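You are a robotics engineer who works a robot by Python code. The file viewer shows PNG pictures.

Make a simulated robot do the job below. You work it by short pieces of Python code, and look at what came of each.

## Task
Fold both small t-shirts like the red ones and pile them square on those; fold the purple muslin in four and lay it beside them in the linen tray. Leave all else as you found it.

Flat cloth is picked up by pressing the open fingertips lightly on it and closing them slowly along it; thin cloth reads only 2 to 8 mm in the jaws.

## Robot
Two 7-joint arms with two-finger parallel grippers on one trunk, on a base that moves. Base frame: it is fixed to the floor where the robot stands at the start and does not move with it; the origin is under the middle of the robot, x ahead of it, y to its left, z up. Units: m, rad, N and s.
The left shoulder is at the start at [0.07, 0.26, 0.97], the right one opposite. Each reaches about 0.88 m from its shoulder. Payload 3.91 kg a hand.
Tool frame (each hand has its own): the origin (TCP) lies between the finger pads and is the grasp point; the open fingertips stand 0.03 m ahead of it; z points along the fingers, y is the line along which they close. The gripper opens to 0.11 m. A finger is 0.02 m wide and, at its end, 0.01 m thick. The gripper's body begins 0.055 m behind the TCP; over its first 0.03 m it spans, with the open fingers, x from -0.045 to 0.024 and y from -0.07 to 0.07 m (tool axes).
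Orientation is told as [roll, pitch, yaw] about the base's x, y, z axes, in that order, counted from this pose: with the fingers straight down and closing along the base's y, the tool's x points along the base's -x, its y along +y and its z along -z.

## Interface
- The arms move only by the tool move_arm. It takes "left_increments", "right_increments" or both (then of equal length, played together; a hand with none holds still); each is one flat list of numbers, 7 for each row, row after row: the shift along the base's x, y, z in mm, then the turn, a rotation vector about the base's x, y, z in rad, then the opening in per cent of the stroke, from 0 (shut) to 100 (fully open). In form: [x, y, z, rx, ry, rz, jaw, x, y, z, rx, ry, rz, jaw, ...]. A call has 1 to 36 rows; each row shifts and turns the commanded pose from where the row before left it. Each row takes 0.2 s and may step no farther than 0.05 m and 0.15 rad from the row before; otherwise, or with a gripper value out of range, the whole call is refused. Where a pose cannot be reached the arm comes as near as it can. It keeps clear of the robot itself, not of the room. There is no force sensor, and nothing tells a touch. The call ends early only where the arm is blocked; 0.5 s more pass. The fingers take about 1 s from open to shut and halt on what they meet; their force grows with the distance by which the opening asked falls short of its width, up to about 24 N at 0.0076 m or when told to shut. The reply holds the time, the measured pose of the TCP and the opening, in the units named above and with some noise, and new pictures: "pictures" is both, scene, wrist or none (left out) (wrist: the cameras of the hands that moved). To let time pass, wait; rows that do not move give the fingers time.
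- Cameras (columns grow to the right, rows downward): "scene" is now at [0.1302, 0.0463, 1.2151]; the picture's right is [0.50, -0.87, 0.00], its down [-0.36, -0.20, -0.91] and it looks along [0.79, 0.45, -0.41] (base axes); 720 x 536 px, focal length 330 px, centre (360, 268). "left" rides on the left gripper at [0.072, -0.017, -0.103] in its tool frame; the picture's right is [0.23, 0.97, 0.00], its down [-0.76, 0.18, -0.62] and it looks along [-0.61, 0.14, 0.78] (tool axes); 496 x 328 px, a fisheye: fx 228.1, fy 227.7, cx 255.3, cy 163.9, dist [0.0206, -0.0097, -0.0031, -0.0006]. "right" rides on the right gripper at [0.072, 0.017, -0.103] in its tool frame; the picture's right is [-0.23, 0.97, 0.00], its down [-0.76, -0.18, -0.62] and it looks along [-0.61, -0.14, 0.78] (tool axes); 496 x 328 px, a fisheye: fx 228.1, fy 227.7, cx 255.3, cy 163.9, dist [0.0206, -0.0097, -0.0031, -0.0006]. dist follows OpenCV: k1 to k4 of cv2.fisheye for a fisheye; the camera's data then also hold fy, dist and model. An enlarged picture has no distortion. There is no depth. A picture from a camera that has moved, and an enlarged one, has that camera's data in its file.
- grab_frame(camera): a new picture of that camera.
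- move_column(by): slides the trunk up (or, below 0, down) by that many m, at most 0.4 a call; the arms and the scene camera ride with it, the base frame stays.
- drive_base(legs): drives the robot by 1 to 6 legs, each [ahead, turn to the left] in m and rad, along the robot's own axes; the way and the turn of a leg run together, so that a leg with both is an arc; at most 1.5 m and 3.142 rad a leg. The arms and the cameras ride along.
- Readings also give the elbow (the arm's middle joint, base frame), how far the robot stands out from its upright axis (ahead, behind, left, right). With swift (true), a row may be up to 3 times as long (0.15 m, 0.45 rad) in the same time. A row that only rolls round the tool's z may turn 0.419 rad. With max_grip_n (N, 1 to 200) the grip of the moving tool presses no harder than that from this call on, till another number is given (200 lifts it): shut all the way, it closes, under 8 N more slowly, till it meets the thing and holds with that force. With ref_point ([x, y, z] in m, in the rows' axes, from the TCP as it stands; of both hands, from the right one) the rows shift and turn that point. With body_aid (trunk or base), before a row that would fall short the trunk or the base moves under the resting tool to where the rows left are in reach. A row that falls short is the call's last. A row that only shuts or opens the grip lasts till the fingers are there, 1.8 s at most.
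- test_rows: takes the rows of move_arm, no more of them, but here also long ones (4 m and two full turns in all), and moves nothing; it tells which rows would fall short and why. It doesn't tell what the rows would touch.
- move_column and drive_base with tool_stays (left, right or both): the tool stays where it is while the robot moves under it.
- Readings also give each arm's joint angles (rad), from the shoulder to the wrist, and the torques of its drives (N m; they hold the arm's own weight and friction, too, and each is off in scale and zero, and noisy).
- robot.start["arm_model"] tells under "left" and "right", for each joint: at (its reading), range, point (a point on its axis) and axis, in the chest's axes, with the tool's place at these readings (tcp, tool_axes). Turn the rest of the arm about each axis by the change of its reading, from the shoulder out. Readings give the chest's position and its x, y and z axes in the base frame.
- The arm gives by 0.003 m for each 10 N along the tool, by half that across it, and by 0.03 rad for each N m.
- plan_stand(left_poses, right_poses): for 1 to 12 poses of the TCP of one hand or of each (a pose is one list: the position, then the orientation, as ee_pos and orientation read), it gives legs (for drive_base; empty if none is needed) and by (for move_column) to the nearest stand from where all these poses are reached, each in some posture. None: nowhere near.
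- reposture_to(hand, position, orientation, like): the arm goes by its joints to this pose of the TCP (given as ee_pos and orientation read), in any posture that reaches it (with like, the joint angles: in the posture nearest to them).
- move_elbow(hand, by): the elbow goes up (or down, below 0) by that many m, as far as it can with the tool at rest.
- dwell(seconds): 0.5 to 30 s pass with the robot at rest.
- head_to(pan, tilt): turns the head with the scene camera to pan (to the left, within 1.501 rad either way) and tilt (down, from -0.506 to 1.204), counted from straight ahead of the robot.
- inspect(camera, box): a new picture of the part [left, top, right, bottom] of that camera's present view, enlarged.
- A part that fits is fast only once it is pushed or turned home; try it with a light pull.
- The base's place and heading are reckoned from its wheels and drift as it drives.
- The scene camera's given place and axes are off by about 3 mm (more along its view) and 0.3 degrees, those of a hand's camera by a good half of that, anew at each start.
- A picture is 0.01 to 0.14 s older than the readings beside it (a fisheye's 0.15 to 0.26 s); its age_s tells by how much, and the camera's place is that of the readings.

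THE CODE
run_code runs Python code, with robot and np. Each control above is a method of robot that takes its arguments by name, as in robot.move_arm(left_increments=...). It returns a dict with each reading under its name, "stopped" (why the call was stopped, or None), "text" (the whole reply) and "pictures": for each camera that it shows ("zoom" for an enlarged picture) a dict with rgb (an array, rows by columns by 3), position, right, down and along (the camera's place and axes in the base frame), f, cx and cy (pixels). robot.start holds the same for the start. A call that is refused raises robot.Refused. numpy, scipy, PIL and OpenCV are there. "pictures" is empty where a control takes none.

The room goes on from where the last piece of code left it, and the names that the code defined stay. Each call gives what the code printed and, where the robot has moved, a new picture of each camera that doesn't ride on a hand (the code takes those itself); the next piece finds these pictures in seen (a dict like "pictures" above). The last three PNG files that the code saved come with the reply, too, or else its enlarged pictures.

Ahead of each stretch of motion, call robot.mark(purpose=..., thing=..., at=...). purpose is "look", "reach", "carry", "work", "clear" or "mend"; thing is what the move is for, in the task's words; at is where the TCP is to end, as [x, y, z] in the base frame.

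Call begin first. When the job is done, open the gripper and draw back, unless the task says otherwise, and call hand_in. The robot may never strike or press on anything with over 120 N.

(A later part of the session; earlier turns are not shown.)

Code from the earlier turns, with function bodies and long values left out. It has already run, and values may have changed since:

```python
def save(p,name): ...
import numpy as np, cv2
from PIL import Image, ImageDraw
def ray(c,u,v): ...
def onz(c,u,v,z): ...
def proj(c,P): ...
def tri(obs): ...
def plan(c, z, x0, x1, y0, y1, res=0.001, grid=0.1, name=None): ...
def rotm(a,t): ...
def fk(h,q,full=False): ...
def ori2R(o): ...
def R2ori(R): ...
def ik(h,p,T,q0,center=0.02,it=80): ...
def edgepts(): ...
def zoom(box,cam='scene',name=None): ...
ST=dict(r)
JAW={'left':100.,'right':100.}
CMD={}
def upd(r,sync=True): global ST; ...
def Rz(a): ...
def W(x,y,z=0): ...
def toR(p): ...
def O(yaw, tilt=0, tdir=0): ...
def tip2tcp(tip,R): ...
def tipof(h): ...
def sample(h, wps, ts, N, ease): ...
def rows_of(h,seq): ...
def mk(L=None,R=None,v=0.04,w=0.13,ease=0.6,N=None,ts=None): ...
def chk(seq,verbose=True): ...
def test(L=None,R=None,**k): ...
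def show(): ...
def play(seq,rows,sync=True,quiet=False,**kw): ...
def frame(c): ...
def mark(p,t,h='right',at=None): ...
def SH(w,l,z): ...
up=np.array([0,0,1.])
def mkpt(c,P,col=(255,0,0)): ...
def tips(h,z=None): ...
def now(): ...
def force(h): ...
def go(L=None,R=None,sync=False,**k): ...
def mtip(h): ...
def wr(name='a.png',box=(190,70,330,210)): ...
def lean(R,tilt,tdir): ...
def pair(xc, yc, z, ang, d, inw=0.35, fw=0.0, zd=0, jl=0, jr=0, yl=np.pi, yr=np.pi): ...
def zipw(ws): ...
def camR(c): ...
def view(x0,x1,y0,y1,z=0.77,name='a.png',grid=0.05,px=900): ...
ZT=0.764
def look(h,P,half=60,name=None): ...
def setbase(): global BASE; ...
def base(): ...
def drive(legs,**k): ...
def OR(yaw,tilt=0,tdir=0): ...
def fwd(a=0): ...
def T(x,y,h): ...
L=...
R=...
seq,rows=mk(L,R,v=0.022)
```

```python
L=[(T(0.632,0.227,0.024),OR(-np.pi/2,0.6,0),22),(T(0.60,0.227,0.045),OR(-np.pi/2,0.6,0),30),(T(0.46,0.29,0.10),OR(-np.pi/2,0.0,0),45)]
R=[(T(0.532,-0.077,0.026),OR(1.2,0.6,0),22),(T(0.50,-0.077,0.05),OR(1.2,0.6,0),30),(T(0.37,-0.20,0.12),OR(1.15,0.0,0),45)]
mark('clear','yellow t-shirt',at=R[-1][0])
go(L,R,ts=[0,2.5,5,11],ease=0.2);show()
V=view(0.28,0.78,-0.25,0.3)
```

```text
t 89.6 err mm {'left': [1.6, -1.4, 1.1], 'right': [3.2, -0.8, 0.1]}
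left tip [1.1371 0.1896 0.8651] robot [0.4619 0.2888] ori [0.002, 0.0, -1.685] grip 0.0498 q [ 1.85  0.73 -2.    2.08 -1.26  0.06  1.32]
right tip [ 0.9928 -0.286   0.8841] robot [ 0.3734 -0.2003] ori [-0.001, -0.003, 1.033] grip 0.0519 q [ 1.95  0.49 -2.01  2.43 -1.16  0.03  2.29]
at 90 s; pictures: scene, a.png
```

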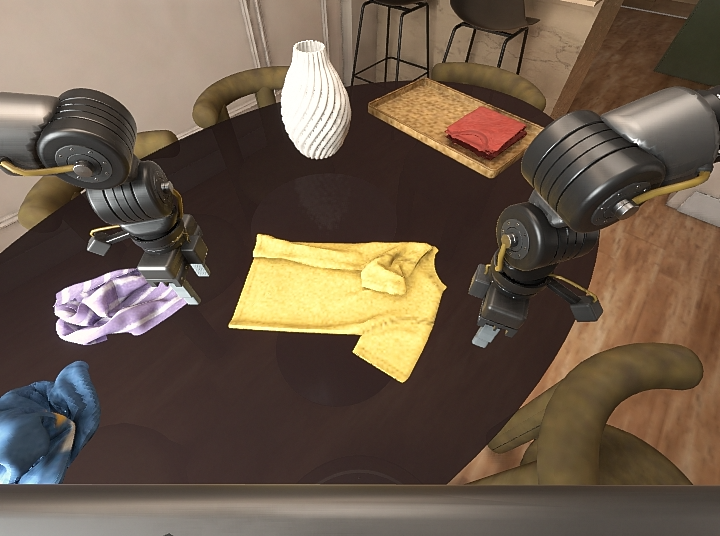

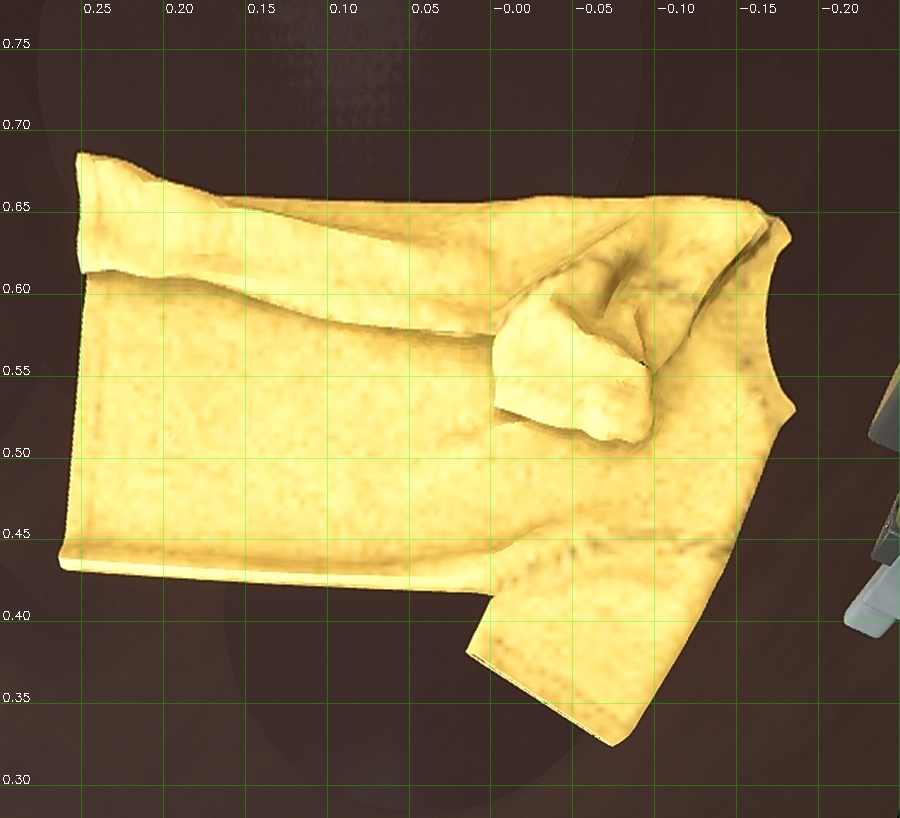

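```python
zoom([340,230,460,320],name='a.png')
a=look('right',W(0.55,-0.06,0.77),45);b=look('left',W(0.62,0.22,0.77),45)
Image.fromarray(np.hstack([a['rgb'],b['rgb']])).save('b.png')
a=look('right',W(0.35,-0.06,0.77),45);b=look('left',W(0.44,0.24,0.77),45)
Image.fromarray(np.hstack([a['rgb'],b['rgb']])).save('c.png')
```

```text
at 90 s; pictures: a.png, b.png, c.png
```

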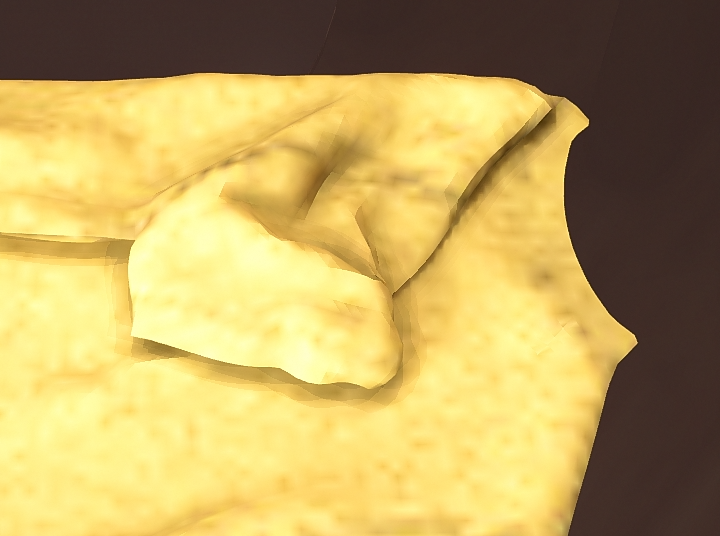

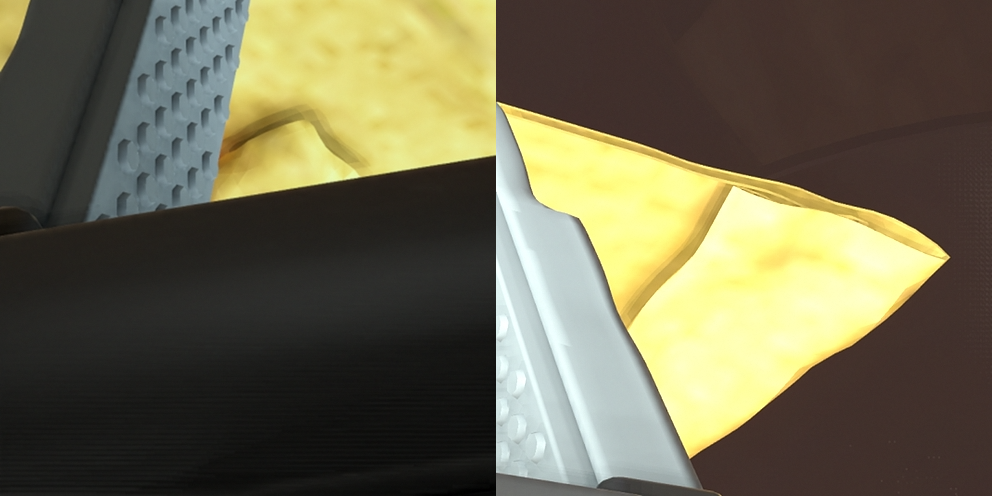

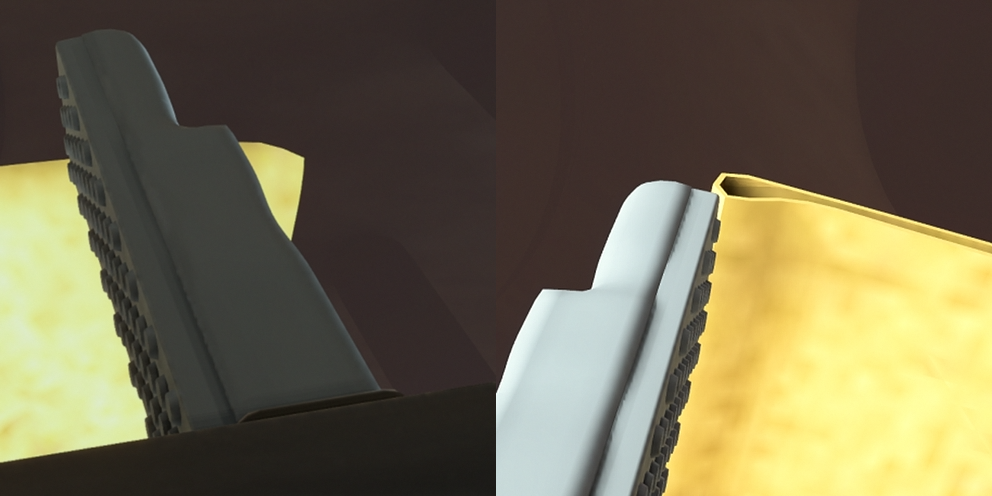

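```python
def pinch(L=None,R=None,thing='',press=0.003,zc=0.7665,op=36,lean_=0.06,hover=0.03,via=None,shift=0.0,close=True,purpose='reach'):
    # L,R = (x,y,heading of the way into the cloth, yaw of hand[, tilt, tdir]) in the robot frame
    A={};B={}
    for h,g in(('L',L),('R',R)):
        if g is None: continue
        x,y,hd,yaw=g[:4];R_=OR(yaw,*g[4:6]) if len(g)>4 else OR(yaw)
        R_=lean(R_,lean_,hd+base()[1]);zc_=zc[h] if isinstance(zc,dict) else zc
        zt=zc_+(0.01*np.sin(abs(g[4])) if len(g)>4 else 0)
        A[h]=[(W(x,y,zt+hover),R_,op),(W(x,y,zt-press),R_,op)]
        B[h]=[(W(x,y,zt-press)+shift*0.1*fwd(hd),R_,op*0.75),(W(x,y,zt-press)+shift*fwd(hd)+0.0002*up,R_,0),(W(x,y,zt-press)+shift*fwd(hd),R_,0)]
    mark(purpose,thing,at=list(A.values())[-1][-1][0]+0.03*up)
    seq,rows=mk(**A,ease=0.7,v=0.035);chk(seq);play(seq,rows,sync=False)
    if close:
        go(**B,ts=[0,1,4,5],ease=0);show()
    return B
B=pinch(L=(0.441,0.240,0.0,-np.pi/2),R=(0.351,-0.050,-0.5,np.pi/2-0.5),thing='yellow t-shirt',close=False)
show();wr(box=(170,60,350,240))
```

```text
left rows 7 max err 0.0000 0.000 min margin 0.28 at 0 q end [ 1.64  0.59 -2.1   2.07 -1.1  -0.24  1.43]
right rows 7 max err 0.0000 0.000 min margin 0.10 at 0 q end [ 1.65 -0.05 -2.09  2.12 -1.13 -0.23  2.61]
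t 92.1 err mm {'left': [-0.6, -0.9, 3.4], 'right': [0.2, -0.5, 2.1]}
left tip [1.11   0.1427 0.7669] robot [0.4404 0.2391] ori [0.058, 0.001, -1.685] grip 0.0402 q [ 1.62  0.59 -2.05  2.09 -1.14 -0.24  1.44]
right tip [ 0.988  -0.1344  0.7655] robot [ 0.3511 -0.0503] ori [-0.053, -0.004, 0.954] grip 0.0394 q [ 1.65 -0.05 -2.09  2.14 -1.12 -0.23  2.62]
at 92 s; pictures: scene, a.png
```

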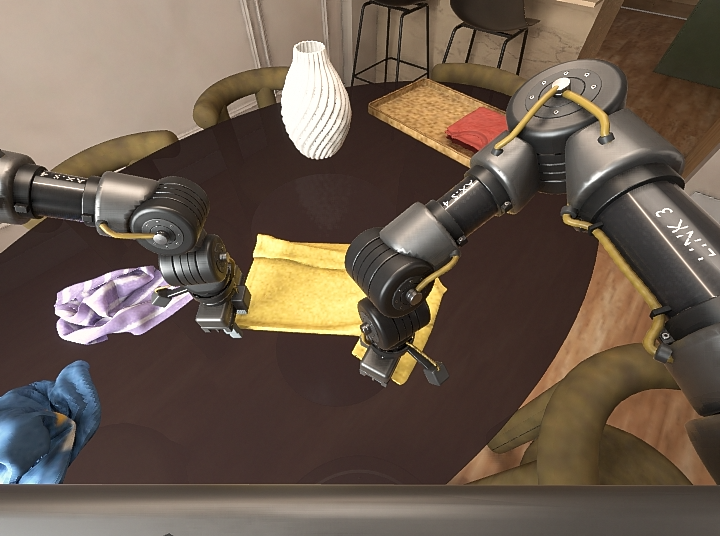

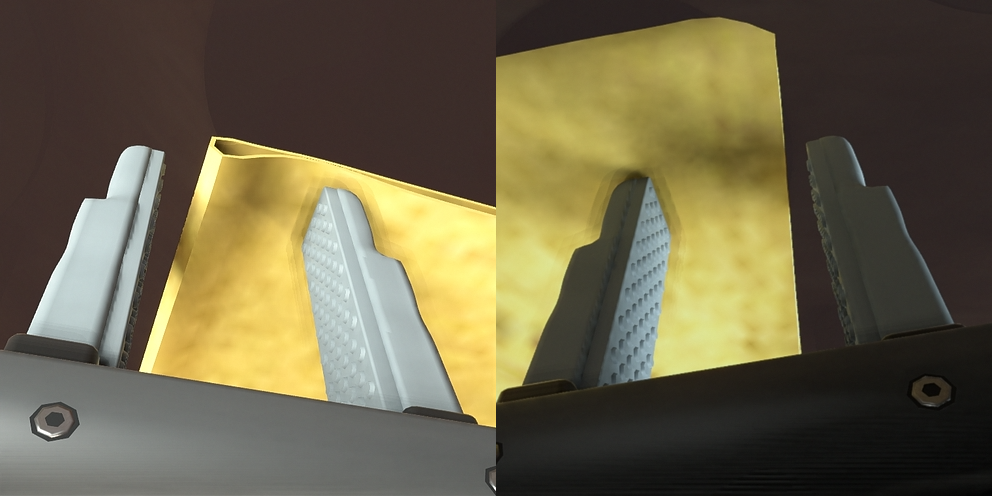

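```python
def shut(hds,shift=0.015,dz=0.0):
    B={}
    for h,hd in hds.items():
        t=tipof(h);R_=CMD[h][1];d=shift*fwd(hd)
        B[h[0].upper()]=[(t+0.1*d,R_,JAW[h]*0.75),(t+d+dz*up,R_,0),(t+d+dz*up+0.0002*up,R_,0)]
    go(**B,ts=[0,1.5,5,6],ease=0);show()
shut({'left':0.0,'right':-0.5})
wr(box=(170,60,350,240))
L=[(T(0.462,0.240,0.02),OR(-np.pi/2,0.0,0),0),(T(0.476,0.240,0.037),OR(-np.pi/2,0.1,np.pi),0),(T(0.497,0.240,0.046),OR(-np.pi/2,0.25,np.pi),0)]
R=[(T(0.378,-0.060,0.045),OR(1.1,0.0,0),0),(T(0.418,-0.062,0.10),OR(1.15,0.05,np.pi),0),(T(0.485,-0.064,0.125),OR(1.2,0.15,np.pi),0)]
seq,rows=mk(L,R,v=0.022);chk(seq)
assert ST['left_grip_width']>0.002 and ST['right_grip_width']>0.002
mark('work','yellow t-shirt',at=R[-1][0])
play(seq,rows,sync=False);show()
V=view(0.28,0.78,-0.25,0.3,name='b.png');wr('c.png',box=(100,0,420,320))
```

```text
t 94.1 err mm {'left': [0.1, -0.8, 3.2], 'right': [-0.1, 1.4, 2.8]}
left tip [1.1258 0.1409 0.7669] robot [0.4563 0.2391] ori [0.065, -0.003, -1.688] grip 0.0033 q [ 1.61  0.59 -2.04  2.03 -1.14 -0.22  1.39]
right tip [ 1.0002 -0.1413  0.7665] robot [ 0.364  -0.0557] ori [-0.061, -0.004, 0.955] grip 0.0051 q [ 1.66 -0.02 -2.09  2.11 -1.12 -0.22  2.57]
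left rows 9 max err 0.0000 0.000 min margin 0.32 at 8 q end [ 1.76  0.43 -2.18  1.61 -1.14  0.38  1.15]
right rows 9 max err 0.0000 0.000 min margin 0.35 at 0 q end [ 1.92  0.09 -2.06  1.67 -1.08  0.45  1.93]
t 96.5 err mm {'left': [-0.1, 0.2, 0.7], 'right': [1.0, -0.2, -2.7]}
left tip [1.1664 0.1373 0.8107] robot [0.497  0.2402] ori [-0.245, -0.001, -1.686] grip 0.0037 q [ 1.69  0.47 -2.02  1.61 -1.27  0.31  1.12]
right tip [ 1.1205 -0.1637  0.8863] robot [ 0.4862 -0.0641] ori [0.135, 0.052, 1.088] grip 0.003 q [ 1.9   0.11 -2.03  1.68 -1.12  0.42  1.93]
at 97 s; pictures: scene, a.png, b.png, c.png
```

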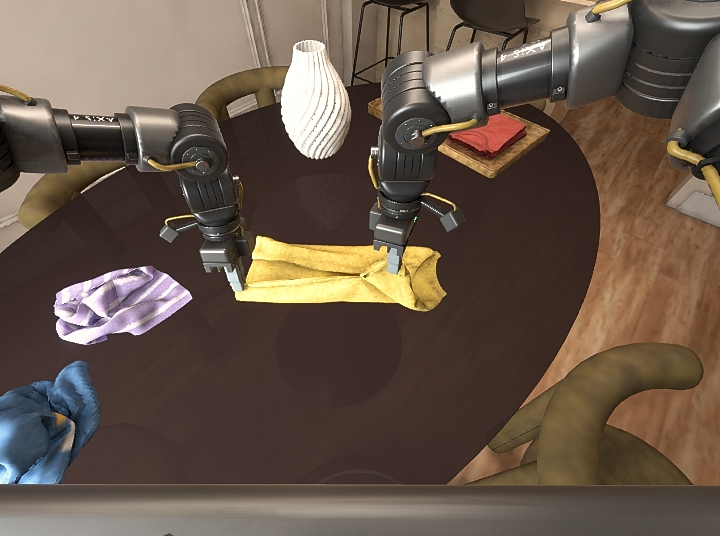

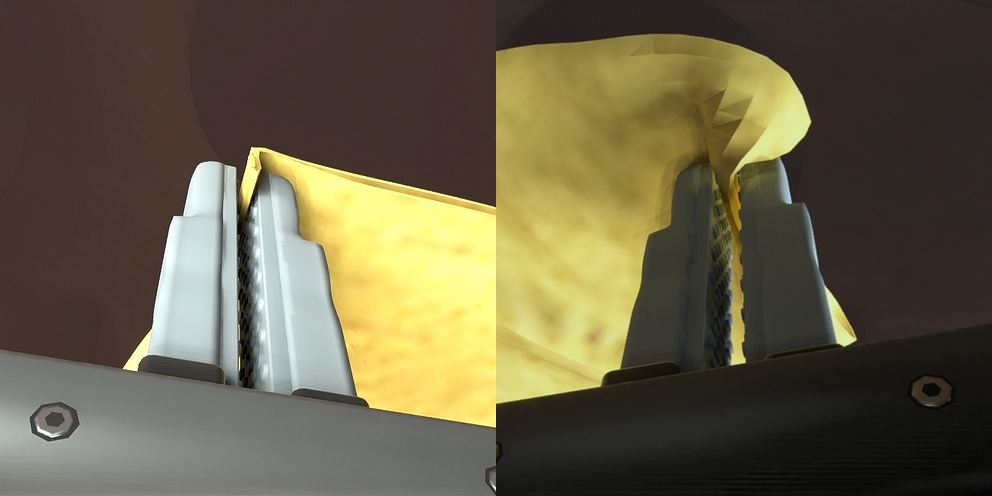

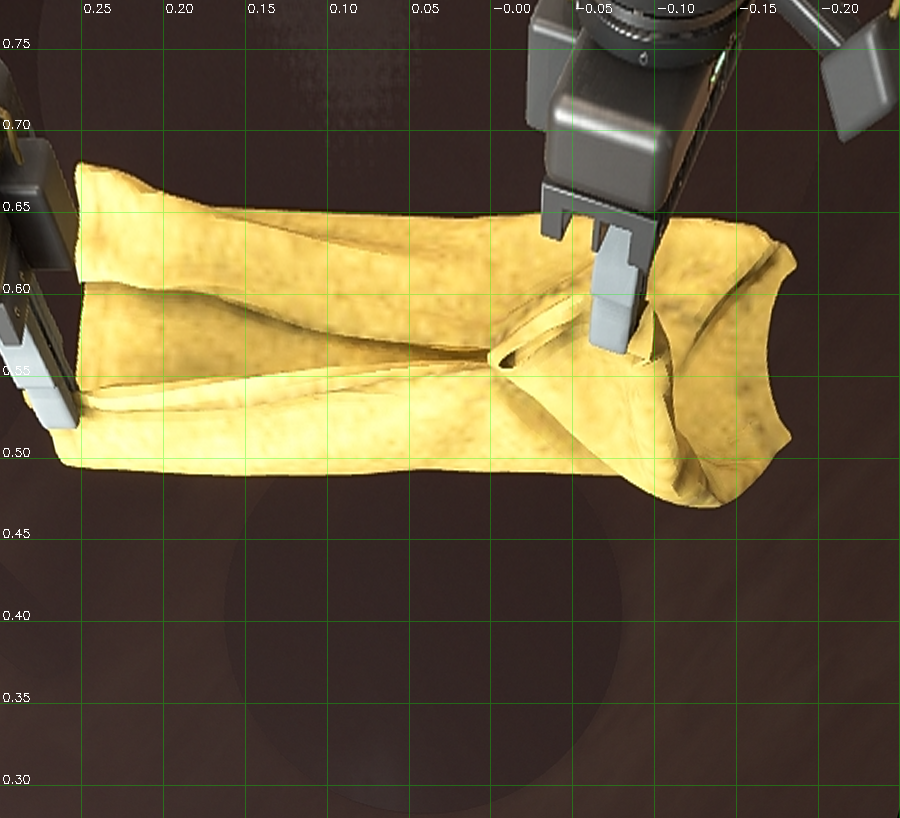

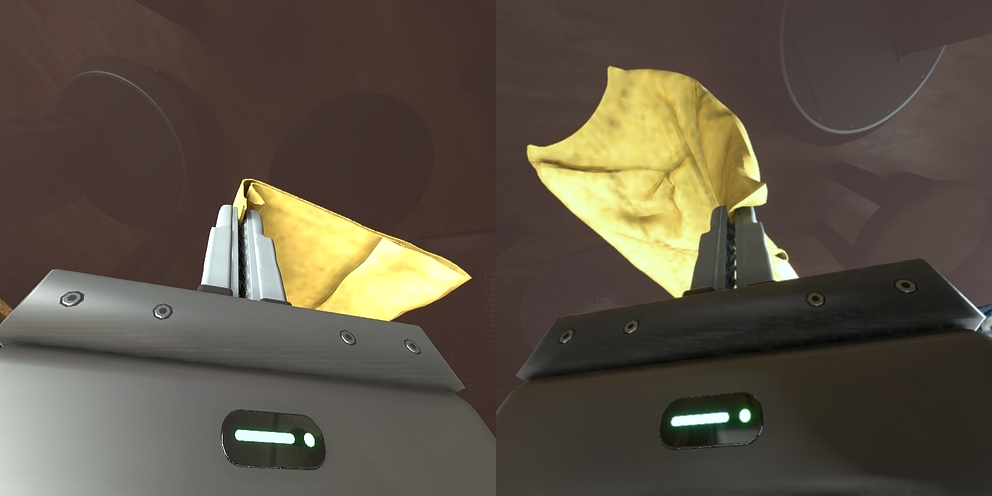

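```python
L=[(T(0.508,0.240,0.041),OR(-np.pi/2,0.4,np.pi),0),(T(0.518,0.240,0.031),OR(-np.pi/2,0.55,np.pi),0),(T(0.523,0.240,0.020),OR(-np.pi/2,0.62,np.pi),0)]
R=[(T(0.533,-0.066,0.106),OR(1.2,0.3,np.pi),0),(T(0.570,-0.067,0.065),OR(1.15,0.4,np.pi),0),(T(0.584,-0.068,0.030),OR(1.1,0.42,np.pi),0)]
seq,rows=mk(L,R,v=0.02);chk(seq)
mark('work','yellow t-shirt',at=R[-1][0])
play(seq,rows,sync=False);show()
V=view(0.35,0.75,-0.25,0.3,name='b.png');wr('c.png',box=(130,0,390,260))
```

```text
left rows 8 max err 0.0437 0.120 min margin 0.00 at 6 q end [ 1.6   0.   -2.57  0.83 -1.25  1.19  0.63]
right rows 8 max err 0.0764 0.212 min margin 0.00 at 5 q end [ 1.63 -0.29 -2.57  0.66 -0.8   1.29  1.68]
t 98.4 err mm {'left': [-3.1, 1.1, 9.3], 'right': [-10.9, 1.0, 31.0]}
time: 98.4
left_ee_pos: [1.2064, 0.1332, 0.8177]
left_orientation: [-0.563, 0.0, -1.685]
left_grip_width: 0.0037
left_joint angles: [1.641, 0.11, -2.468, 0.977, -1.292, 0.958, 0.709]
left_joint torques: [21.07, 1.31, 4.42, -2.19, -0.56, 0.27, -0.05]
left_elbow: [1.1254, 0.1832, 1.1634]
right_ee_pos: [1.2185, -0.1793, 0.8524]
right_orientation: [0.365, 0.157, 1.057]
right_grip_width: 0.003
right_joint angles: [1.644, -0.274, -2.555, 0.646, -1.222, 1.143, 1.318]
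right_joint torques: [28.46, 0.09, 0.63, -5.84, -0.42, 0.25, -0.04]
right_elbow: [1.0602, -0.2328, 1.1608]
right hand out of reach, approached as far as the arm can: row 6 (row 6: joint 3 at its end (1 is at the shoulder); short by 0.005 m and 0.0 rad)
left joints allow a turn about the tool's z of: [3.84, -2.443]
right joints allow a turn about the tool's z of: [1.745, -4.538]
trunk travel left (down, up): [-0.67, 0.27]
robot x, y, heading: [0.6508, -0.0432, -0.115]
stands out: [0.719, 0.284, 0.363, 0.33]
chest position: [0.6496, -0.0439, 1.1606]
chest axes: [[0.9934, -0.1149, -0.0001], [0.1149, 0.9934, -0.0001], [0.0001, 0.0001, 1.0]]
head pan, tilt: [0.0, 0.918]
left tip [1.1905 0.135  0.7923] robot [0.5212 0.2407] ori [-0.563, 0.0, -1.685] grip 0.0037 q [ 1.64  0.11 -2.47  0.98 -1.29  0.96  0.71]
right tip [ 1.207  -0.1779  0.8247] robot [ 0.5737 -0.0682] ori [0.365, 0.157, 1.057] grip 0.003 q [ 1.64 -0.27 -2.56  0.65 -1.22  1.14  1.32]
at 99 s; pictures: scene, b.png, c.png
```

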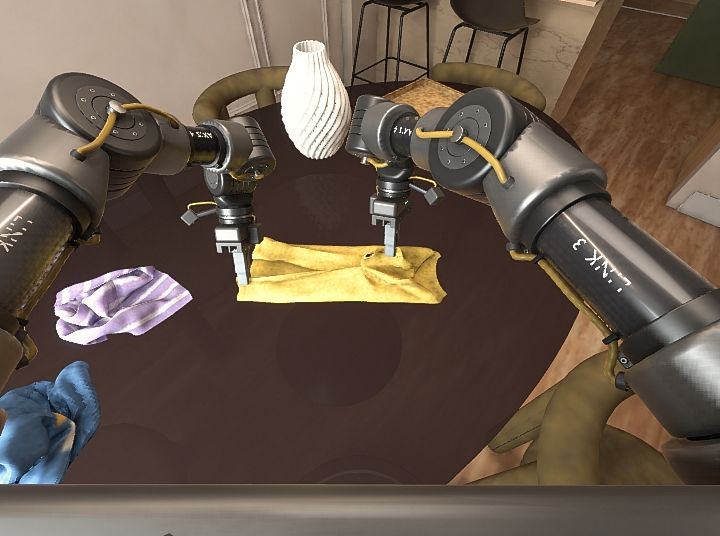

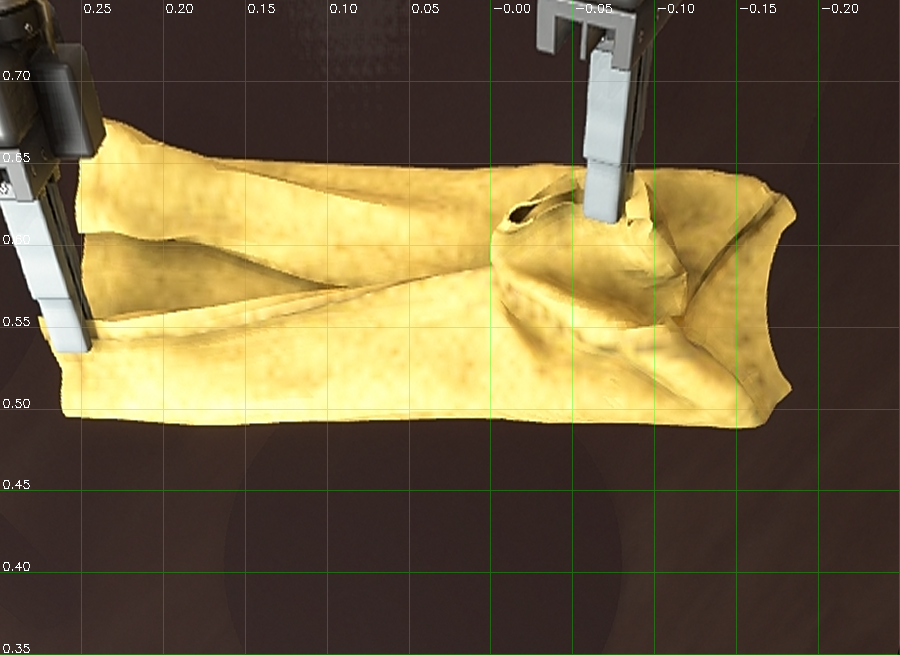

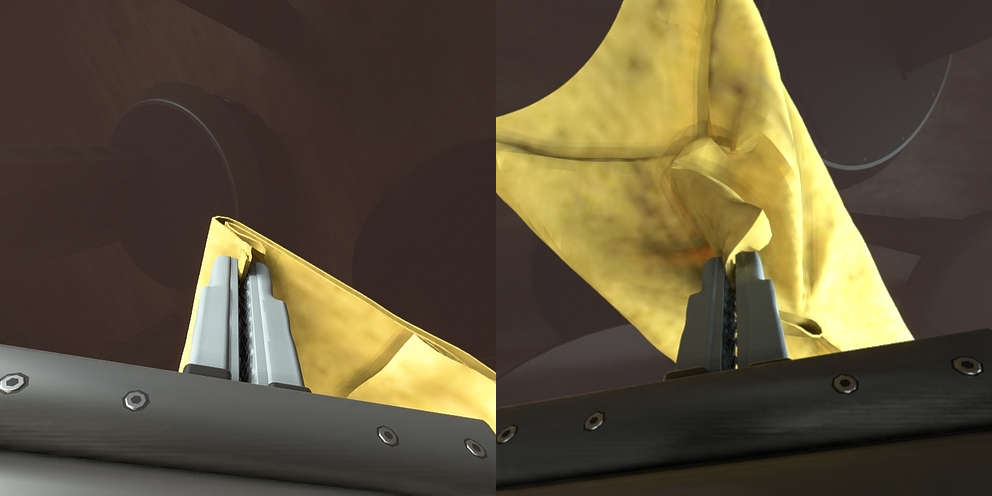

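```python
upd(ST,True)
def safe(seq,rows,**k):
    res=chk(seq)
    for h,o in res.items():
        if o[:,0].max()>0.002 or o[:,1].max()>0.02: raise RuntimeError('reach '+h)
    return play(seq,rows,sync=False,**k)
def run(L=None,R=None,kw={},**k):
    seq,rows=mk(L,R,**k);return safe(seq,rows,**kw)
L=[(T(0.497,0.241,0.043),OR(-np.pi/2,0.3,np.pi),0),(T(0.474,0.242,0.034),OR(-np.pi/2,0.2,np.pi),0)]
R=[(T(0.50,-0.068,0.118),OR(1.2,0.2,np.pi),0),(T(0.425,-0.068,0.10),OR(1.2,0.1,np.pi),0)]
mark('mend','yellow t-shirt',at=R[-1][0])
run(L,R,v=0.025);show()
V=view(0.35,0.75,-0.25,0.3,name='b.png');wr('c.png',box=(130,0,390,260))
```

```text
left rows 7 max err 0.0000 0.000 min margin 0.13 at 0 q end [ 1.74  0.49 -2.15  1.76 -1.12  0.25  1.23]
right rows 7 max err 0.0000 0.000 min margin 0.16 at 0 q end [ 1.88  0.13 -2.02  1.95 -1.07  0.24  2.16]
t 100.6 err mm {'left': [0.4, -1.7, -0.5], 'right': [1.7, 0.3, 0.0]}
left tip [1.144  0.14   0.7975] robot [0.4744 0.2403] ori [-0.204, -0.003, -1.688] grip 0.0037 q [ 1.73  0.5  -2.12  1.77 -1.15  0.24  1.23]
right tip [ 1.0608 -0.1602  0.8641] robot [ 0.4264 -0.0675] ori [0.101, 0.038, 1.079] grip 0.003 q [ 1.79  0.17 -1.89  1.94 -1.21  0.21  2.14]
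at 101 s; pictures: scene, b.png, c.png
```

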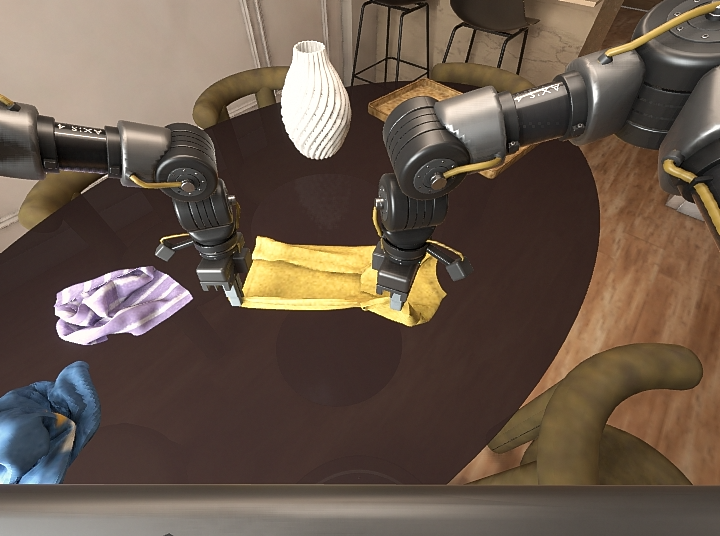

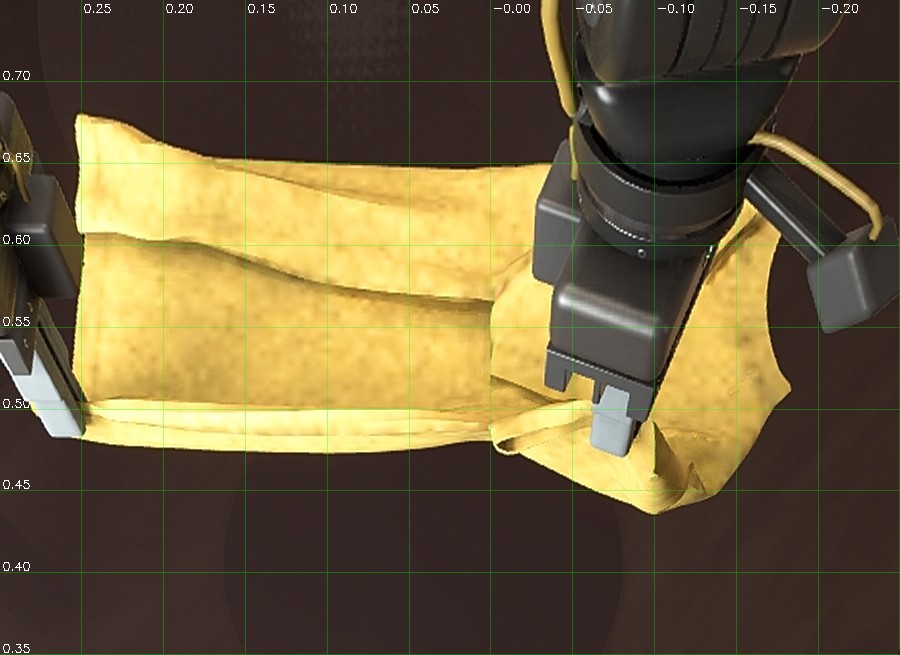

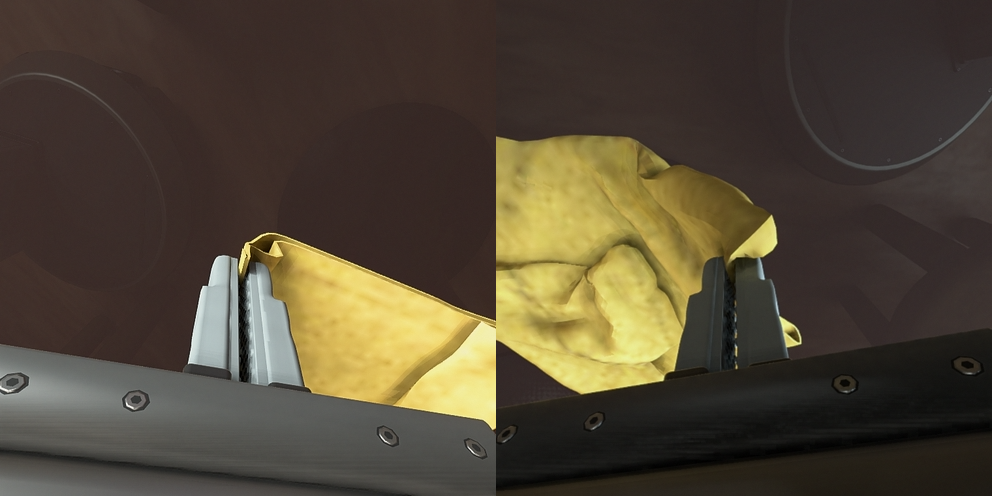

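```python
L=[(T(0.488,0.242,0.035),OR(-np.pi/2,0.3,np.pi),0),(T(0.503,0.242,0.03),OR(-np.pi/2,0.4,np.pi),0),(T(0.511,0.242,0.021),OR(-np.pi/2,0.42,np.pi),0)]
R=[(T(0.475,-0.066,0.102),OR(1.2,0.15,np.pi),0),(T(0.53,-0.066,0.08),OR(1.2,0.2,np.pi),0),(T(0.572,-0.066,0.045),OR(1.15,0.2,np.pi),0)]
mark('work','yellow t-shirt',at=R[-1][0])
run(L,R,v=0.02);show()
V=view(0.35,0.75,-0.25,0.3,name='b.png');wr('c.png',box=(130,0,390,260))
```

```text
left rows 9 max err 0.0000 0.000 min margin 0.26 at 8 q end [ 1.69  0.28 -2.31  1.29 -1.17  0.65  0.95]
right rows 9 max err 0.0000 0.000 min margin 0.33 at 8 q end [ 1.7  -0.08 -2.22  1.05 -1.13  0.61  1.58]
t 103.1 err mm {'left': [-1.3, -0.7, -1.2], 'right': [0.1, 3.6, -2.1]}
left tip [1.1792 0.1368 0.7838] robot [0.5098 0.2412] ori [-0.418, -0.001, -1.687] grip 0.0037 q [ 1.66  0.3  -2.22  1.29 -1.24  0.6   0.93]
right tip [ 1.2057 -0.1718  0.8069] robot [ 0.5717 -0.0624] ori [0.183, 0.079, 1.041] grip 0.003 q [ 1.68 -0.06 -2.15  1.05 -1.19  0.55  1.55]
at 103 s; pictures: scene, b.png, c.png
```

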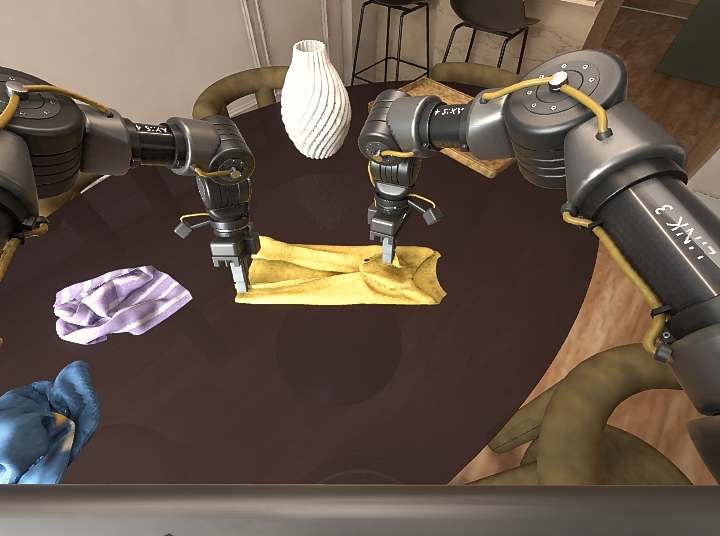

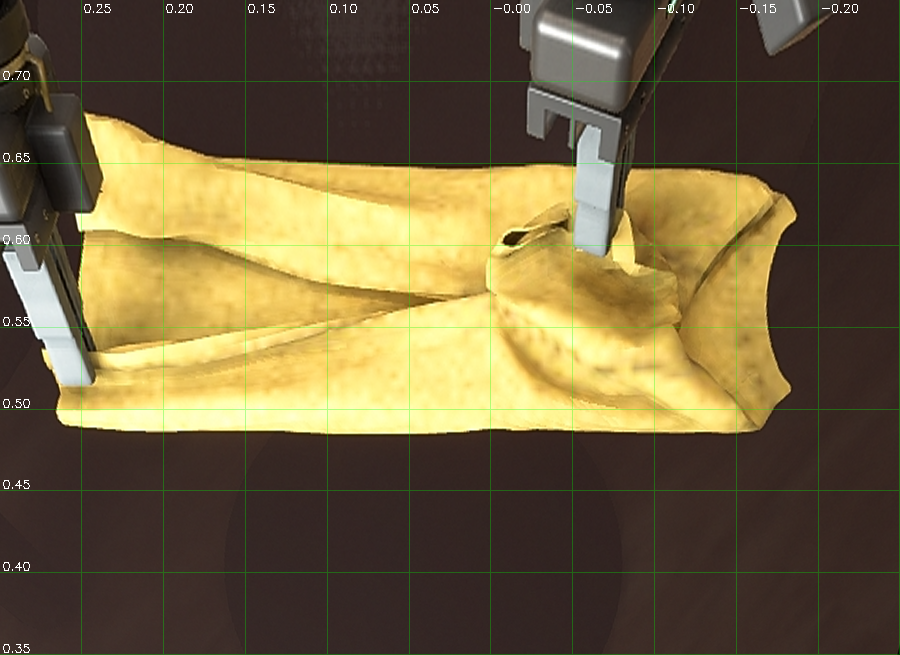

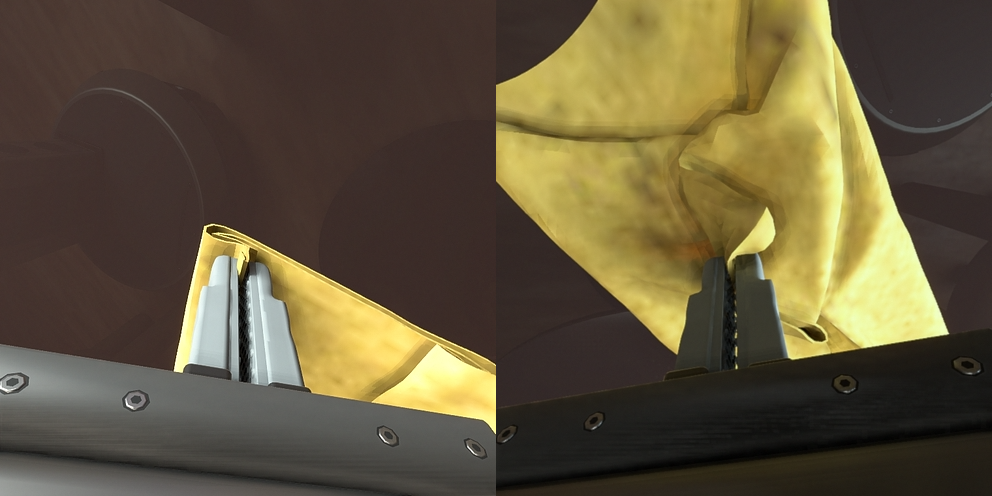

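```python
L=[(T(0.513,0.242,0.019),OR(-np.pi/2,0.42,np.pi),0)]
R=[(T(0.610,-0.064,0.033),OR(1.1,0.15,np.pi),0)]
run(L,R,v=0.015)
wr('c.png',box=(130,0,390,260))
L=[(T(0.516,0.242,0.021),OR(-np.pi/2,0.42,np.pi),22),(T(0.555,0.245,0.04),OR(-np.pi/2,0.25,np.pi),28),(T(0.56,0.33,0.11),OR(-2.3,0.0,np.pi),45)]
R=[(T(0.614,-0.064,0.033),OR(1.1,0.15,np.pi),22),(T(0.645,-0.07,0.055),OR(1.1,0.0,np.pi),28),(T(0.60,-0.20,0.14),OR(1.8,0.0,0),45)]
mark('clear','yellow t-shirt',at=R[-1][0])
run(L,R,ts=[0,2.5,5,12],ease=0.2);show()
V=view(0.35,0.75,-0.25,0.3,name='b.png')
```

```text
left rows 3 max err 0.0000 0.000 min margin 0.26 at 2 q end [ 1.69  0.27 -2.31  1.27 -1.17  0.66  0.94]
right rows 3 max err 0.0000 0.000 min margin 0.24 at 2 q end [ 1.64 -0.16 -2.3   0.8  -1.13  0.68  1.51]
t 104.1 err mm {'left': [-0.3, -0.0, -1.8], 'right': [-1.3, 2.8, -2.0]}
left rows 12 max err 0.0000 0.000 min margin 0.26 at 1 q end [ 1.92  0.63 -2.18  1.62 -1.15  0.26  0.23]
right rows 12 max err 0.0000 0.000 min margin 0.23 at 1 q end [ 1.93  0.3  -2.17  1.44 -1.13  0.4   0.9 ]
t 108.6 err mm {'left': [0.5, 0.3, -1.9], 'right': [-0.7, -0.2, -0.4]}
left tip [1.2397 0.2194 0.8721] robot [0.5604 0.3302] ori [0.0, -0.005, -2.42] grip 0.0496 q [ 1.9   0.64 -2.16  1.63 -1.17  0.25  0.23]
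right tip [ 1.2171 -0.312   0.9036] robot [ 0.5992 -0.2003] ori [0.003, 0.0, 1.681] grip 0.0496 q [ 1.95  0.3  -2.2   1.48 -1.09  0.41  0.93]
at 109 s; pictures: scene, c.png, b.png
```

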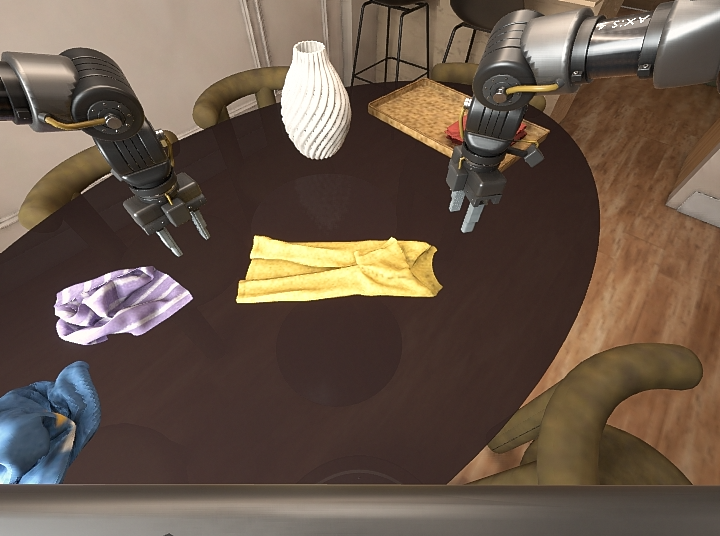

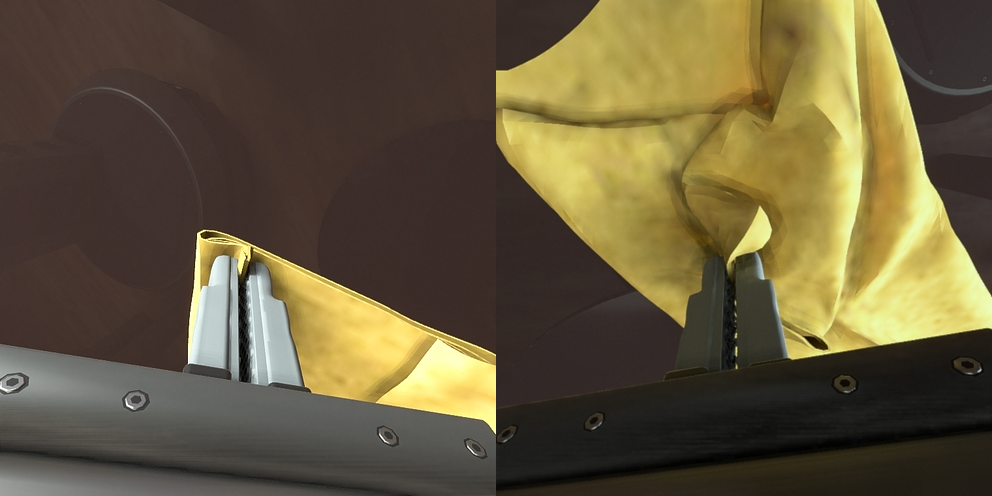

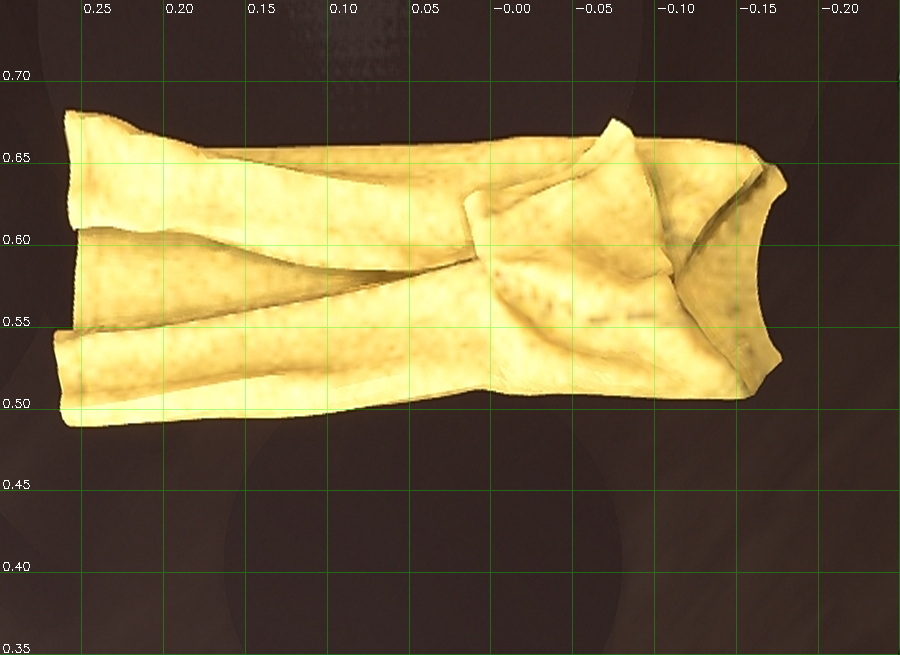

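```python
def reach(h,x,y,hh,Rr,th=0,chest=None,q0=None,dx=0):
    # pose in the present robot frame, base turned by th
    cz=chest or base()[0][2];Rm=Rz(-th);p=Rm@(np.array([x-dx,y,0.]));p[2]=ZT+hh-cz;Rr=Rm@Rr
    q,ep,er,mg=ik(h,p-0.03*Rr[:,2],Rr,q0 if q0 is not None else np.array(ST[h+'_joint angles']),it=60)
    return ('%.2f e%.2f'%(mg,q[3]) if ep<1e-3 and er<0.01 else '   -   ')
for th in (0.3,0.38,0.46,0.54):
    print('grasp',th,[reach('left',0.517,0.245,0,O(np.pi,t,0),th) for t in(0.35,0.5,0.65)],[reach('right',0.648,0.243,0,O(np.pi,t,0),th) for t in(0.0,0.1,0.2,0.3)])
for th in (-0.1,-0.2,-0.3,-0.4):
    print('end',th,[reach('left',0.517,-0.13,0.03,lean(O(np.pi,0.5,0),t,np.pi/2),th) for t in(0.0,0.2,0.4)],[reach('right',0.648,-0.13,0.03,lean(O(np.pi,0.15,0),t,np.pi/2),th) for t in(0.0,0.2,0.4)])
    print('  regrip',th,[reach('left',0.525,-0.15,0.0,O(np.pi,t,0),th) for t in(0.35,0.5)],[reach('right',0.645,-0.15,0.0,O(np.pi,t,0),th) for t in(0.0,0.1,0.2)])
```

```text
grasp 0.3 ['0.43 e1.68', '0.46 e1.79', '0.53 e1.87'] ['   -   ', '   -   ', '   -   ', '   -   ']
grasp 0.38 ['0.43 e1.59', '0.47 e1.70', '0.55 e1.79'] ['   -   ', '   -   ', '   -   ', '0.03 e0.46']
grasp 0.46 ['0.43 e1.49', '0.48 e1.61', '0.58 e1.71'] ['   -   ', '0.02 e0.50', '0.18 e0.55', '0.24 e0.69']
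grasp 0.54 ['0.36 e1.38', '0.45 e1.52', '0.53 e1.62'] ['0.11 e0.54', '0.32 e0.65', '0.32 e0.80', '0.31 e0.91']
end -0.1 ['0.07 e1.46', '   -   ', '   -   '] ['0.37 e0.97', '0.48 e1.08', '0.61 e1.13']
  regrip -0.1 ['0.07 e1.21', '0.05 e1.28'] ['0.25 e0.65', '0.37 e0.87', '0.40 e1.05']
end -0.2 ['0.15 e1.59', '0.00 e1.40', '   -   '] ['0.17 e0.71', '0.33 e0.86', '0.46 e0.93']
  regrip -0.2 ['0.17 e1.36', '0.13 e1.42'] ['   -   ', '0.15 e0.60', '0.27 e0.82']
end -0.3 ['0.23 e1.71', '0.09 e1.54', '   -   '] ['   -   ', '0.11 e0.60', '0.24 e0.68']
  regrip -0.3 ['0.27 e1.50', '0.21 e1.55'] ['   -   ', '   -   ', '0.04 e0.54']
end -0.4 ['0.25 e1.82', '0.17 e1.67', '0.04 e1.47'] ['   -   ', '   -   ', '0.03 e0.48']
  regrip -0.4 ['0.29 e1.63', '0.23 e1.67'] ['   -   ', '   -   ', '   -   ']
at 109 s; pictures: none, as the robot has not moved
```

```python
H_old=base()[1];C_old=base()[0].copy()
th=0.54
L=[(T(0.55,0.13,0.13),OR(-np.pi-th+0.3,0.3,-th),50)]
R=[(T(0.63,-0.24,0.14),OR(np.pi-th,0.1,-th),50)]
mark('reach','yellow t-shirt',at=R[-1][0])
run(L,R)
r=drive([[0,th]])
V=view(0.3,0.8,-0.55,0.1,name='b.png')
```

```text
left rows 10 max err 0.0000 0.000 min margin 0.31 at 0 q end [ 1.87  0.42 -1.97  1.91 -1.04 -0.08 -0.33]
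right rows 10 max err 0.0000 0.000 min margin 0.32 at 9 q end [ 1.92  0.33 -2.18  1.39 -1.14  0.32  0.01]
t 111.2 err mm {'left': [-0.7, -0.3, 0.8], 'right': [-0.4, 0.4, -0.1]}
t 113.5 base [0.6521, -0.0405, 0.44] (array([ 0.6492, -0.0423,  1.1587]), np.float64(0.44052387951621375))
at 114 s; pictures: scene, b.png
```

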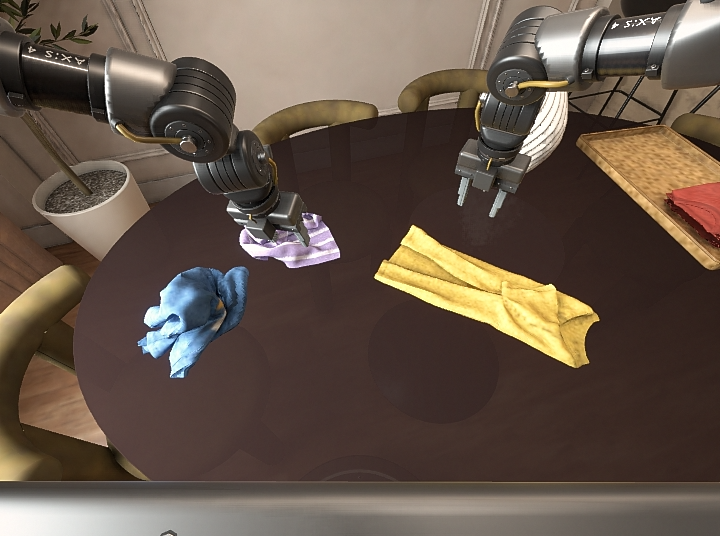

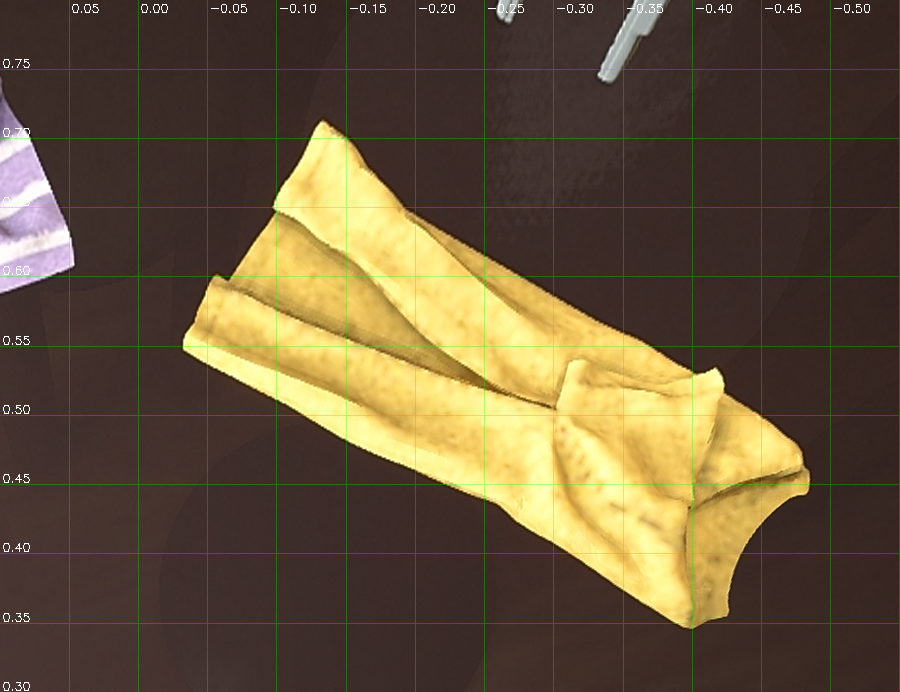

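```python
hs=-2.126;hw=-0.555
for tn in (0.3,0.45):
    Ln=lean(OR(np.pi+hw,tn,hw),0.1,hs+base()[1]);Rf=lean(OR(np.pi+hw,0.08,hw),0.1,hs+base()[1])
    test(L=[(T(0.565,-0.061,0.04),Ln,46),(T(0.565,-0.061,0.006),Ln,46)],R=[(T(0.671,-0.131,0.04),Rf,46),(T(0.671,-0.131,0.003),Rf,46)])
```

```text
left rows 8 max err 0.0000 0.000 min margin 0.38 at 5 q end [ 1.5  -0.02 -1.87  1.36 -0.99 -0.16 -0.75]
right rows 8 max err 0.0000 0.000 min margin 0.12 at 7 q end [ 1.54 -0.19 -2.45  0.56 -1.1   0.6  -0.11]
every row is in reach
left rows 8 max err 0.0000 0.000 min margin 0.45 at 4 q end [ 1.44  0.07 -1.82  1.51 -0.93 -0.39 -0.76]
right rows 8 max err 0.0000 0.000 min margin 0.12 at 7 q end [ 1.54 -0.19 -2.45  0.56 -1.1   0.6  -0.11]
every row is in reach
at 114 s; pictures: scene
```

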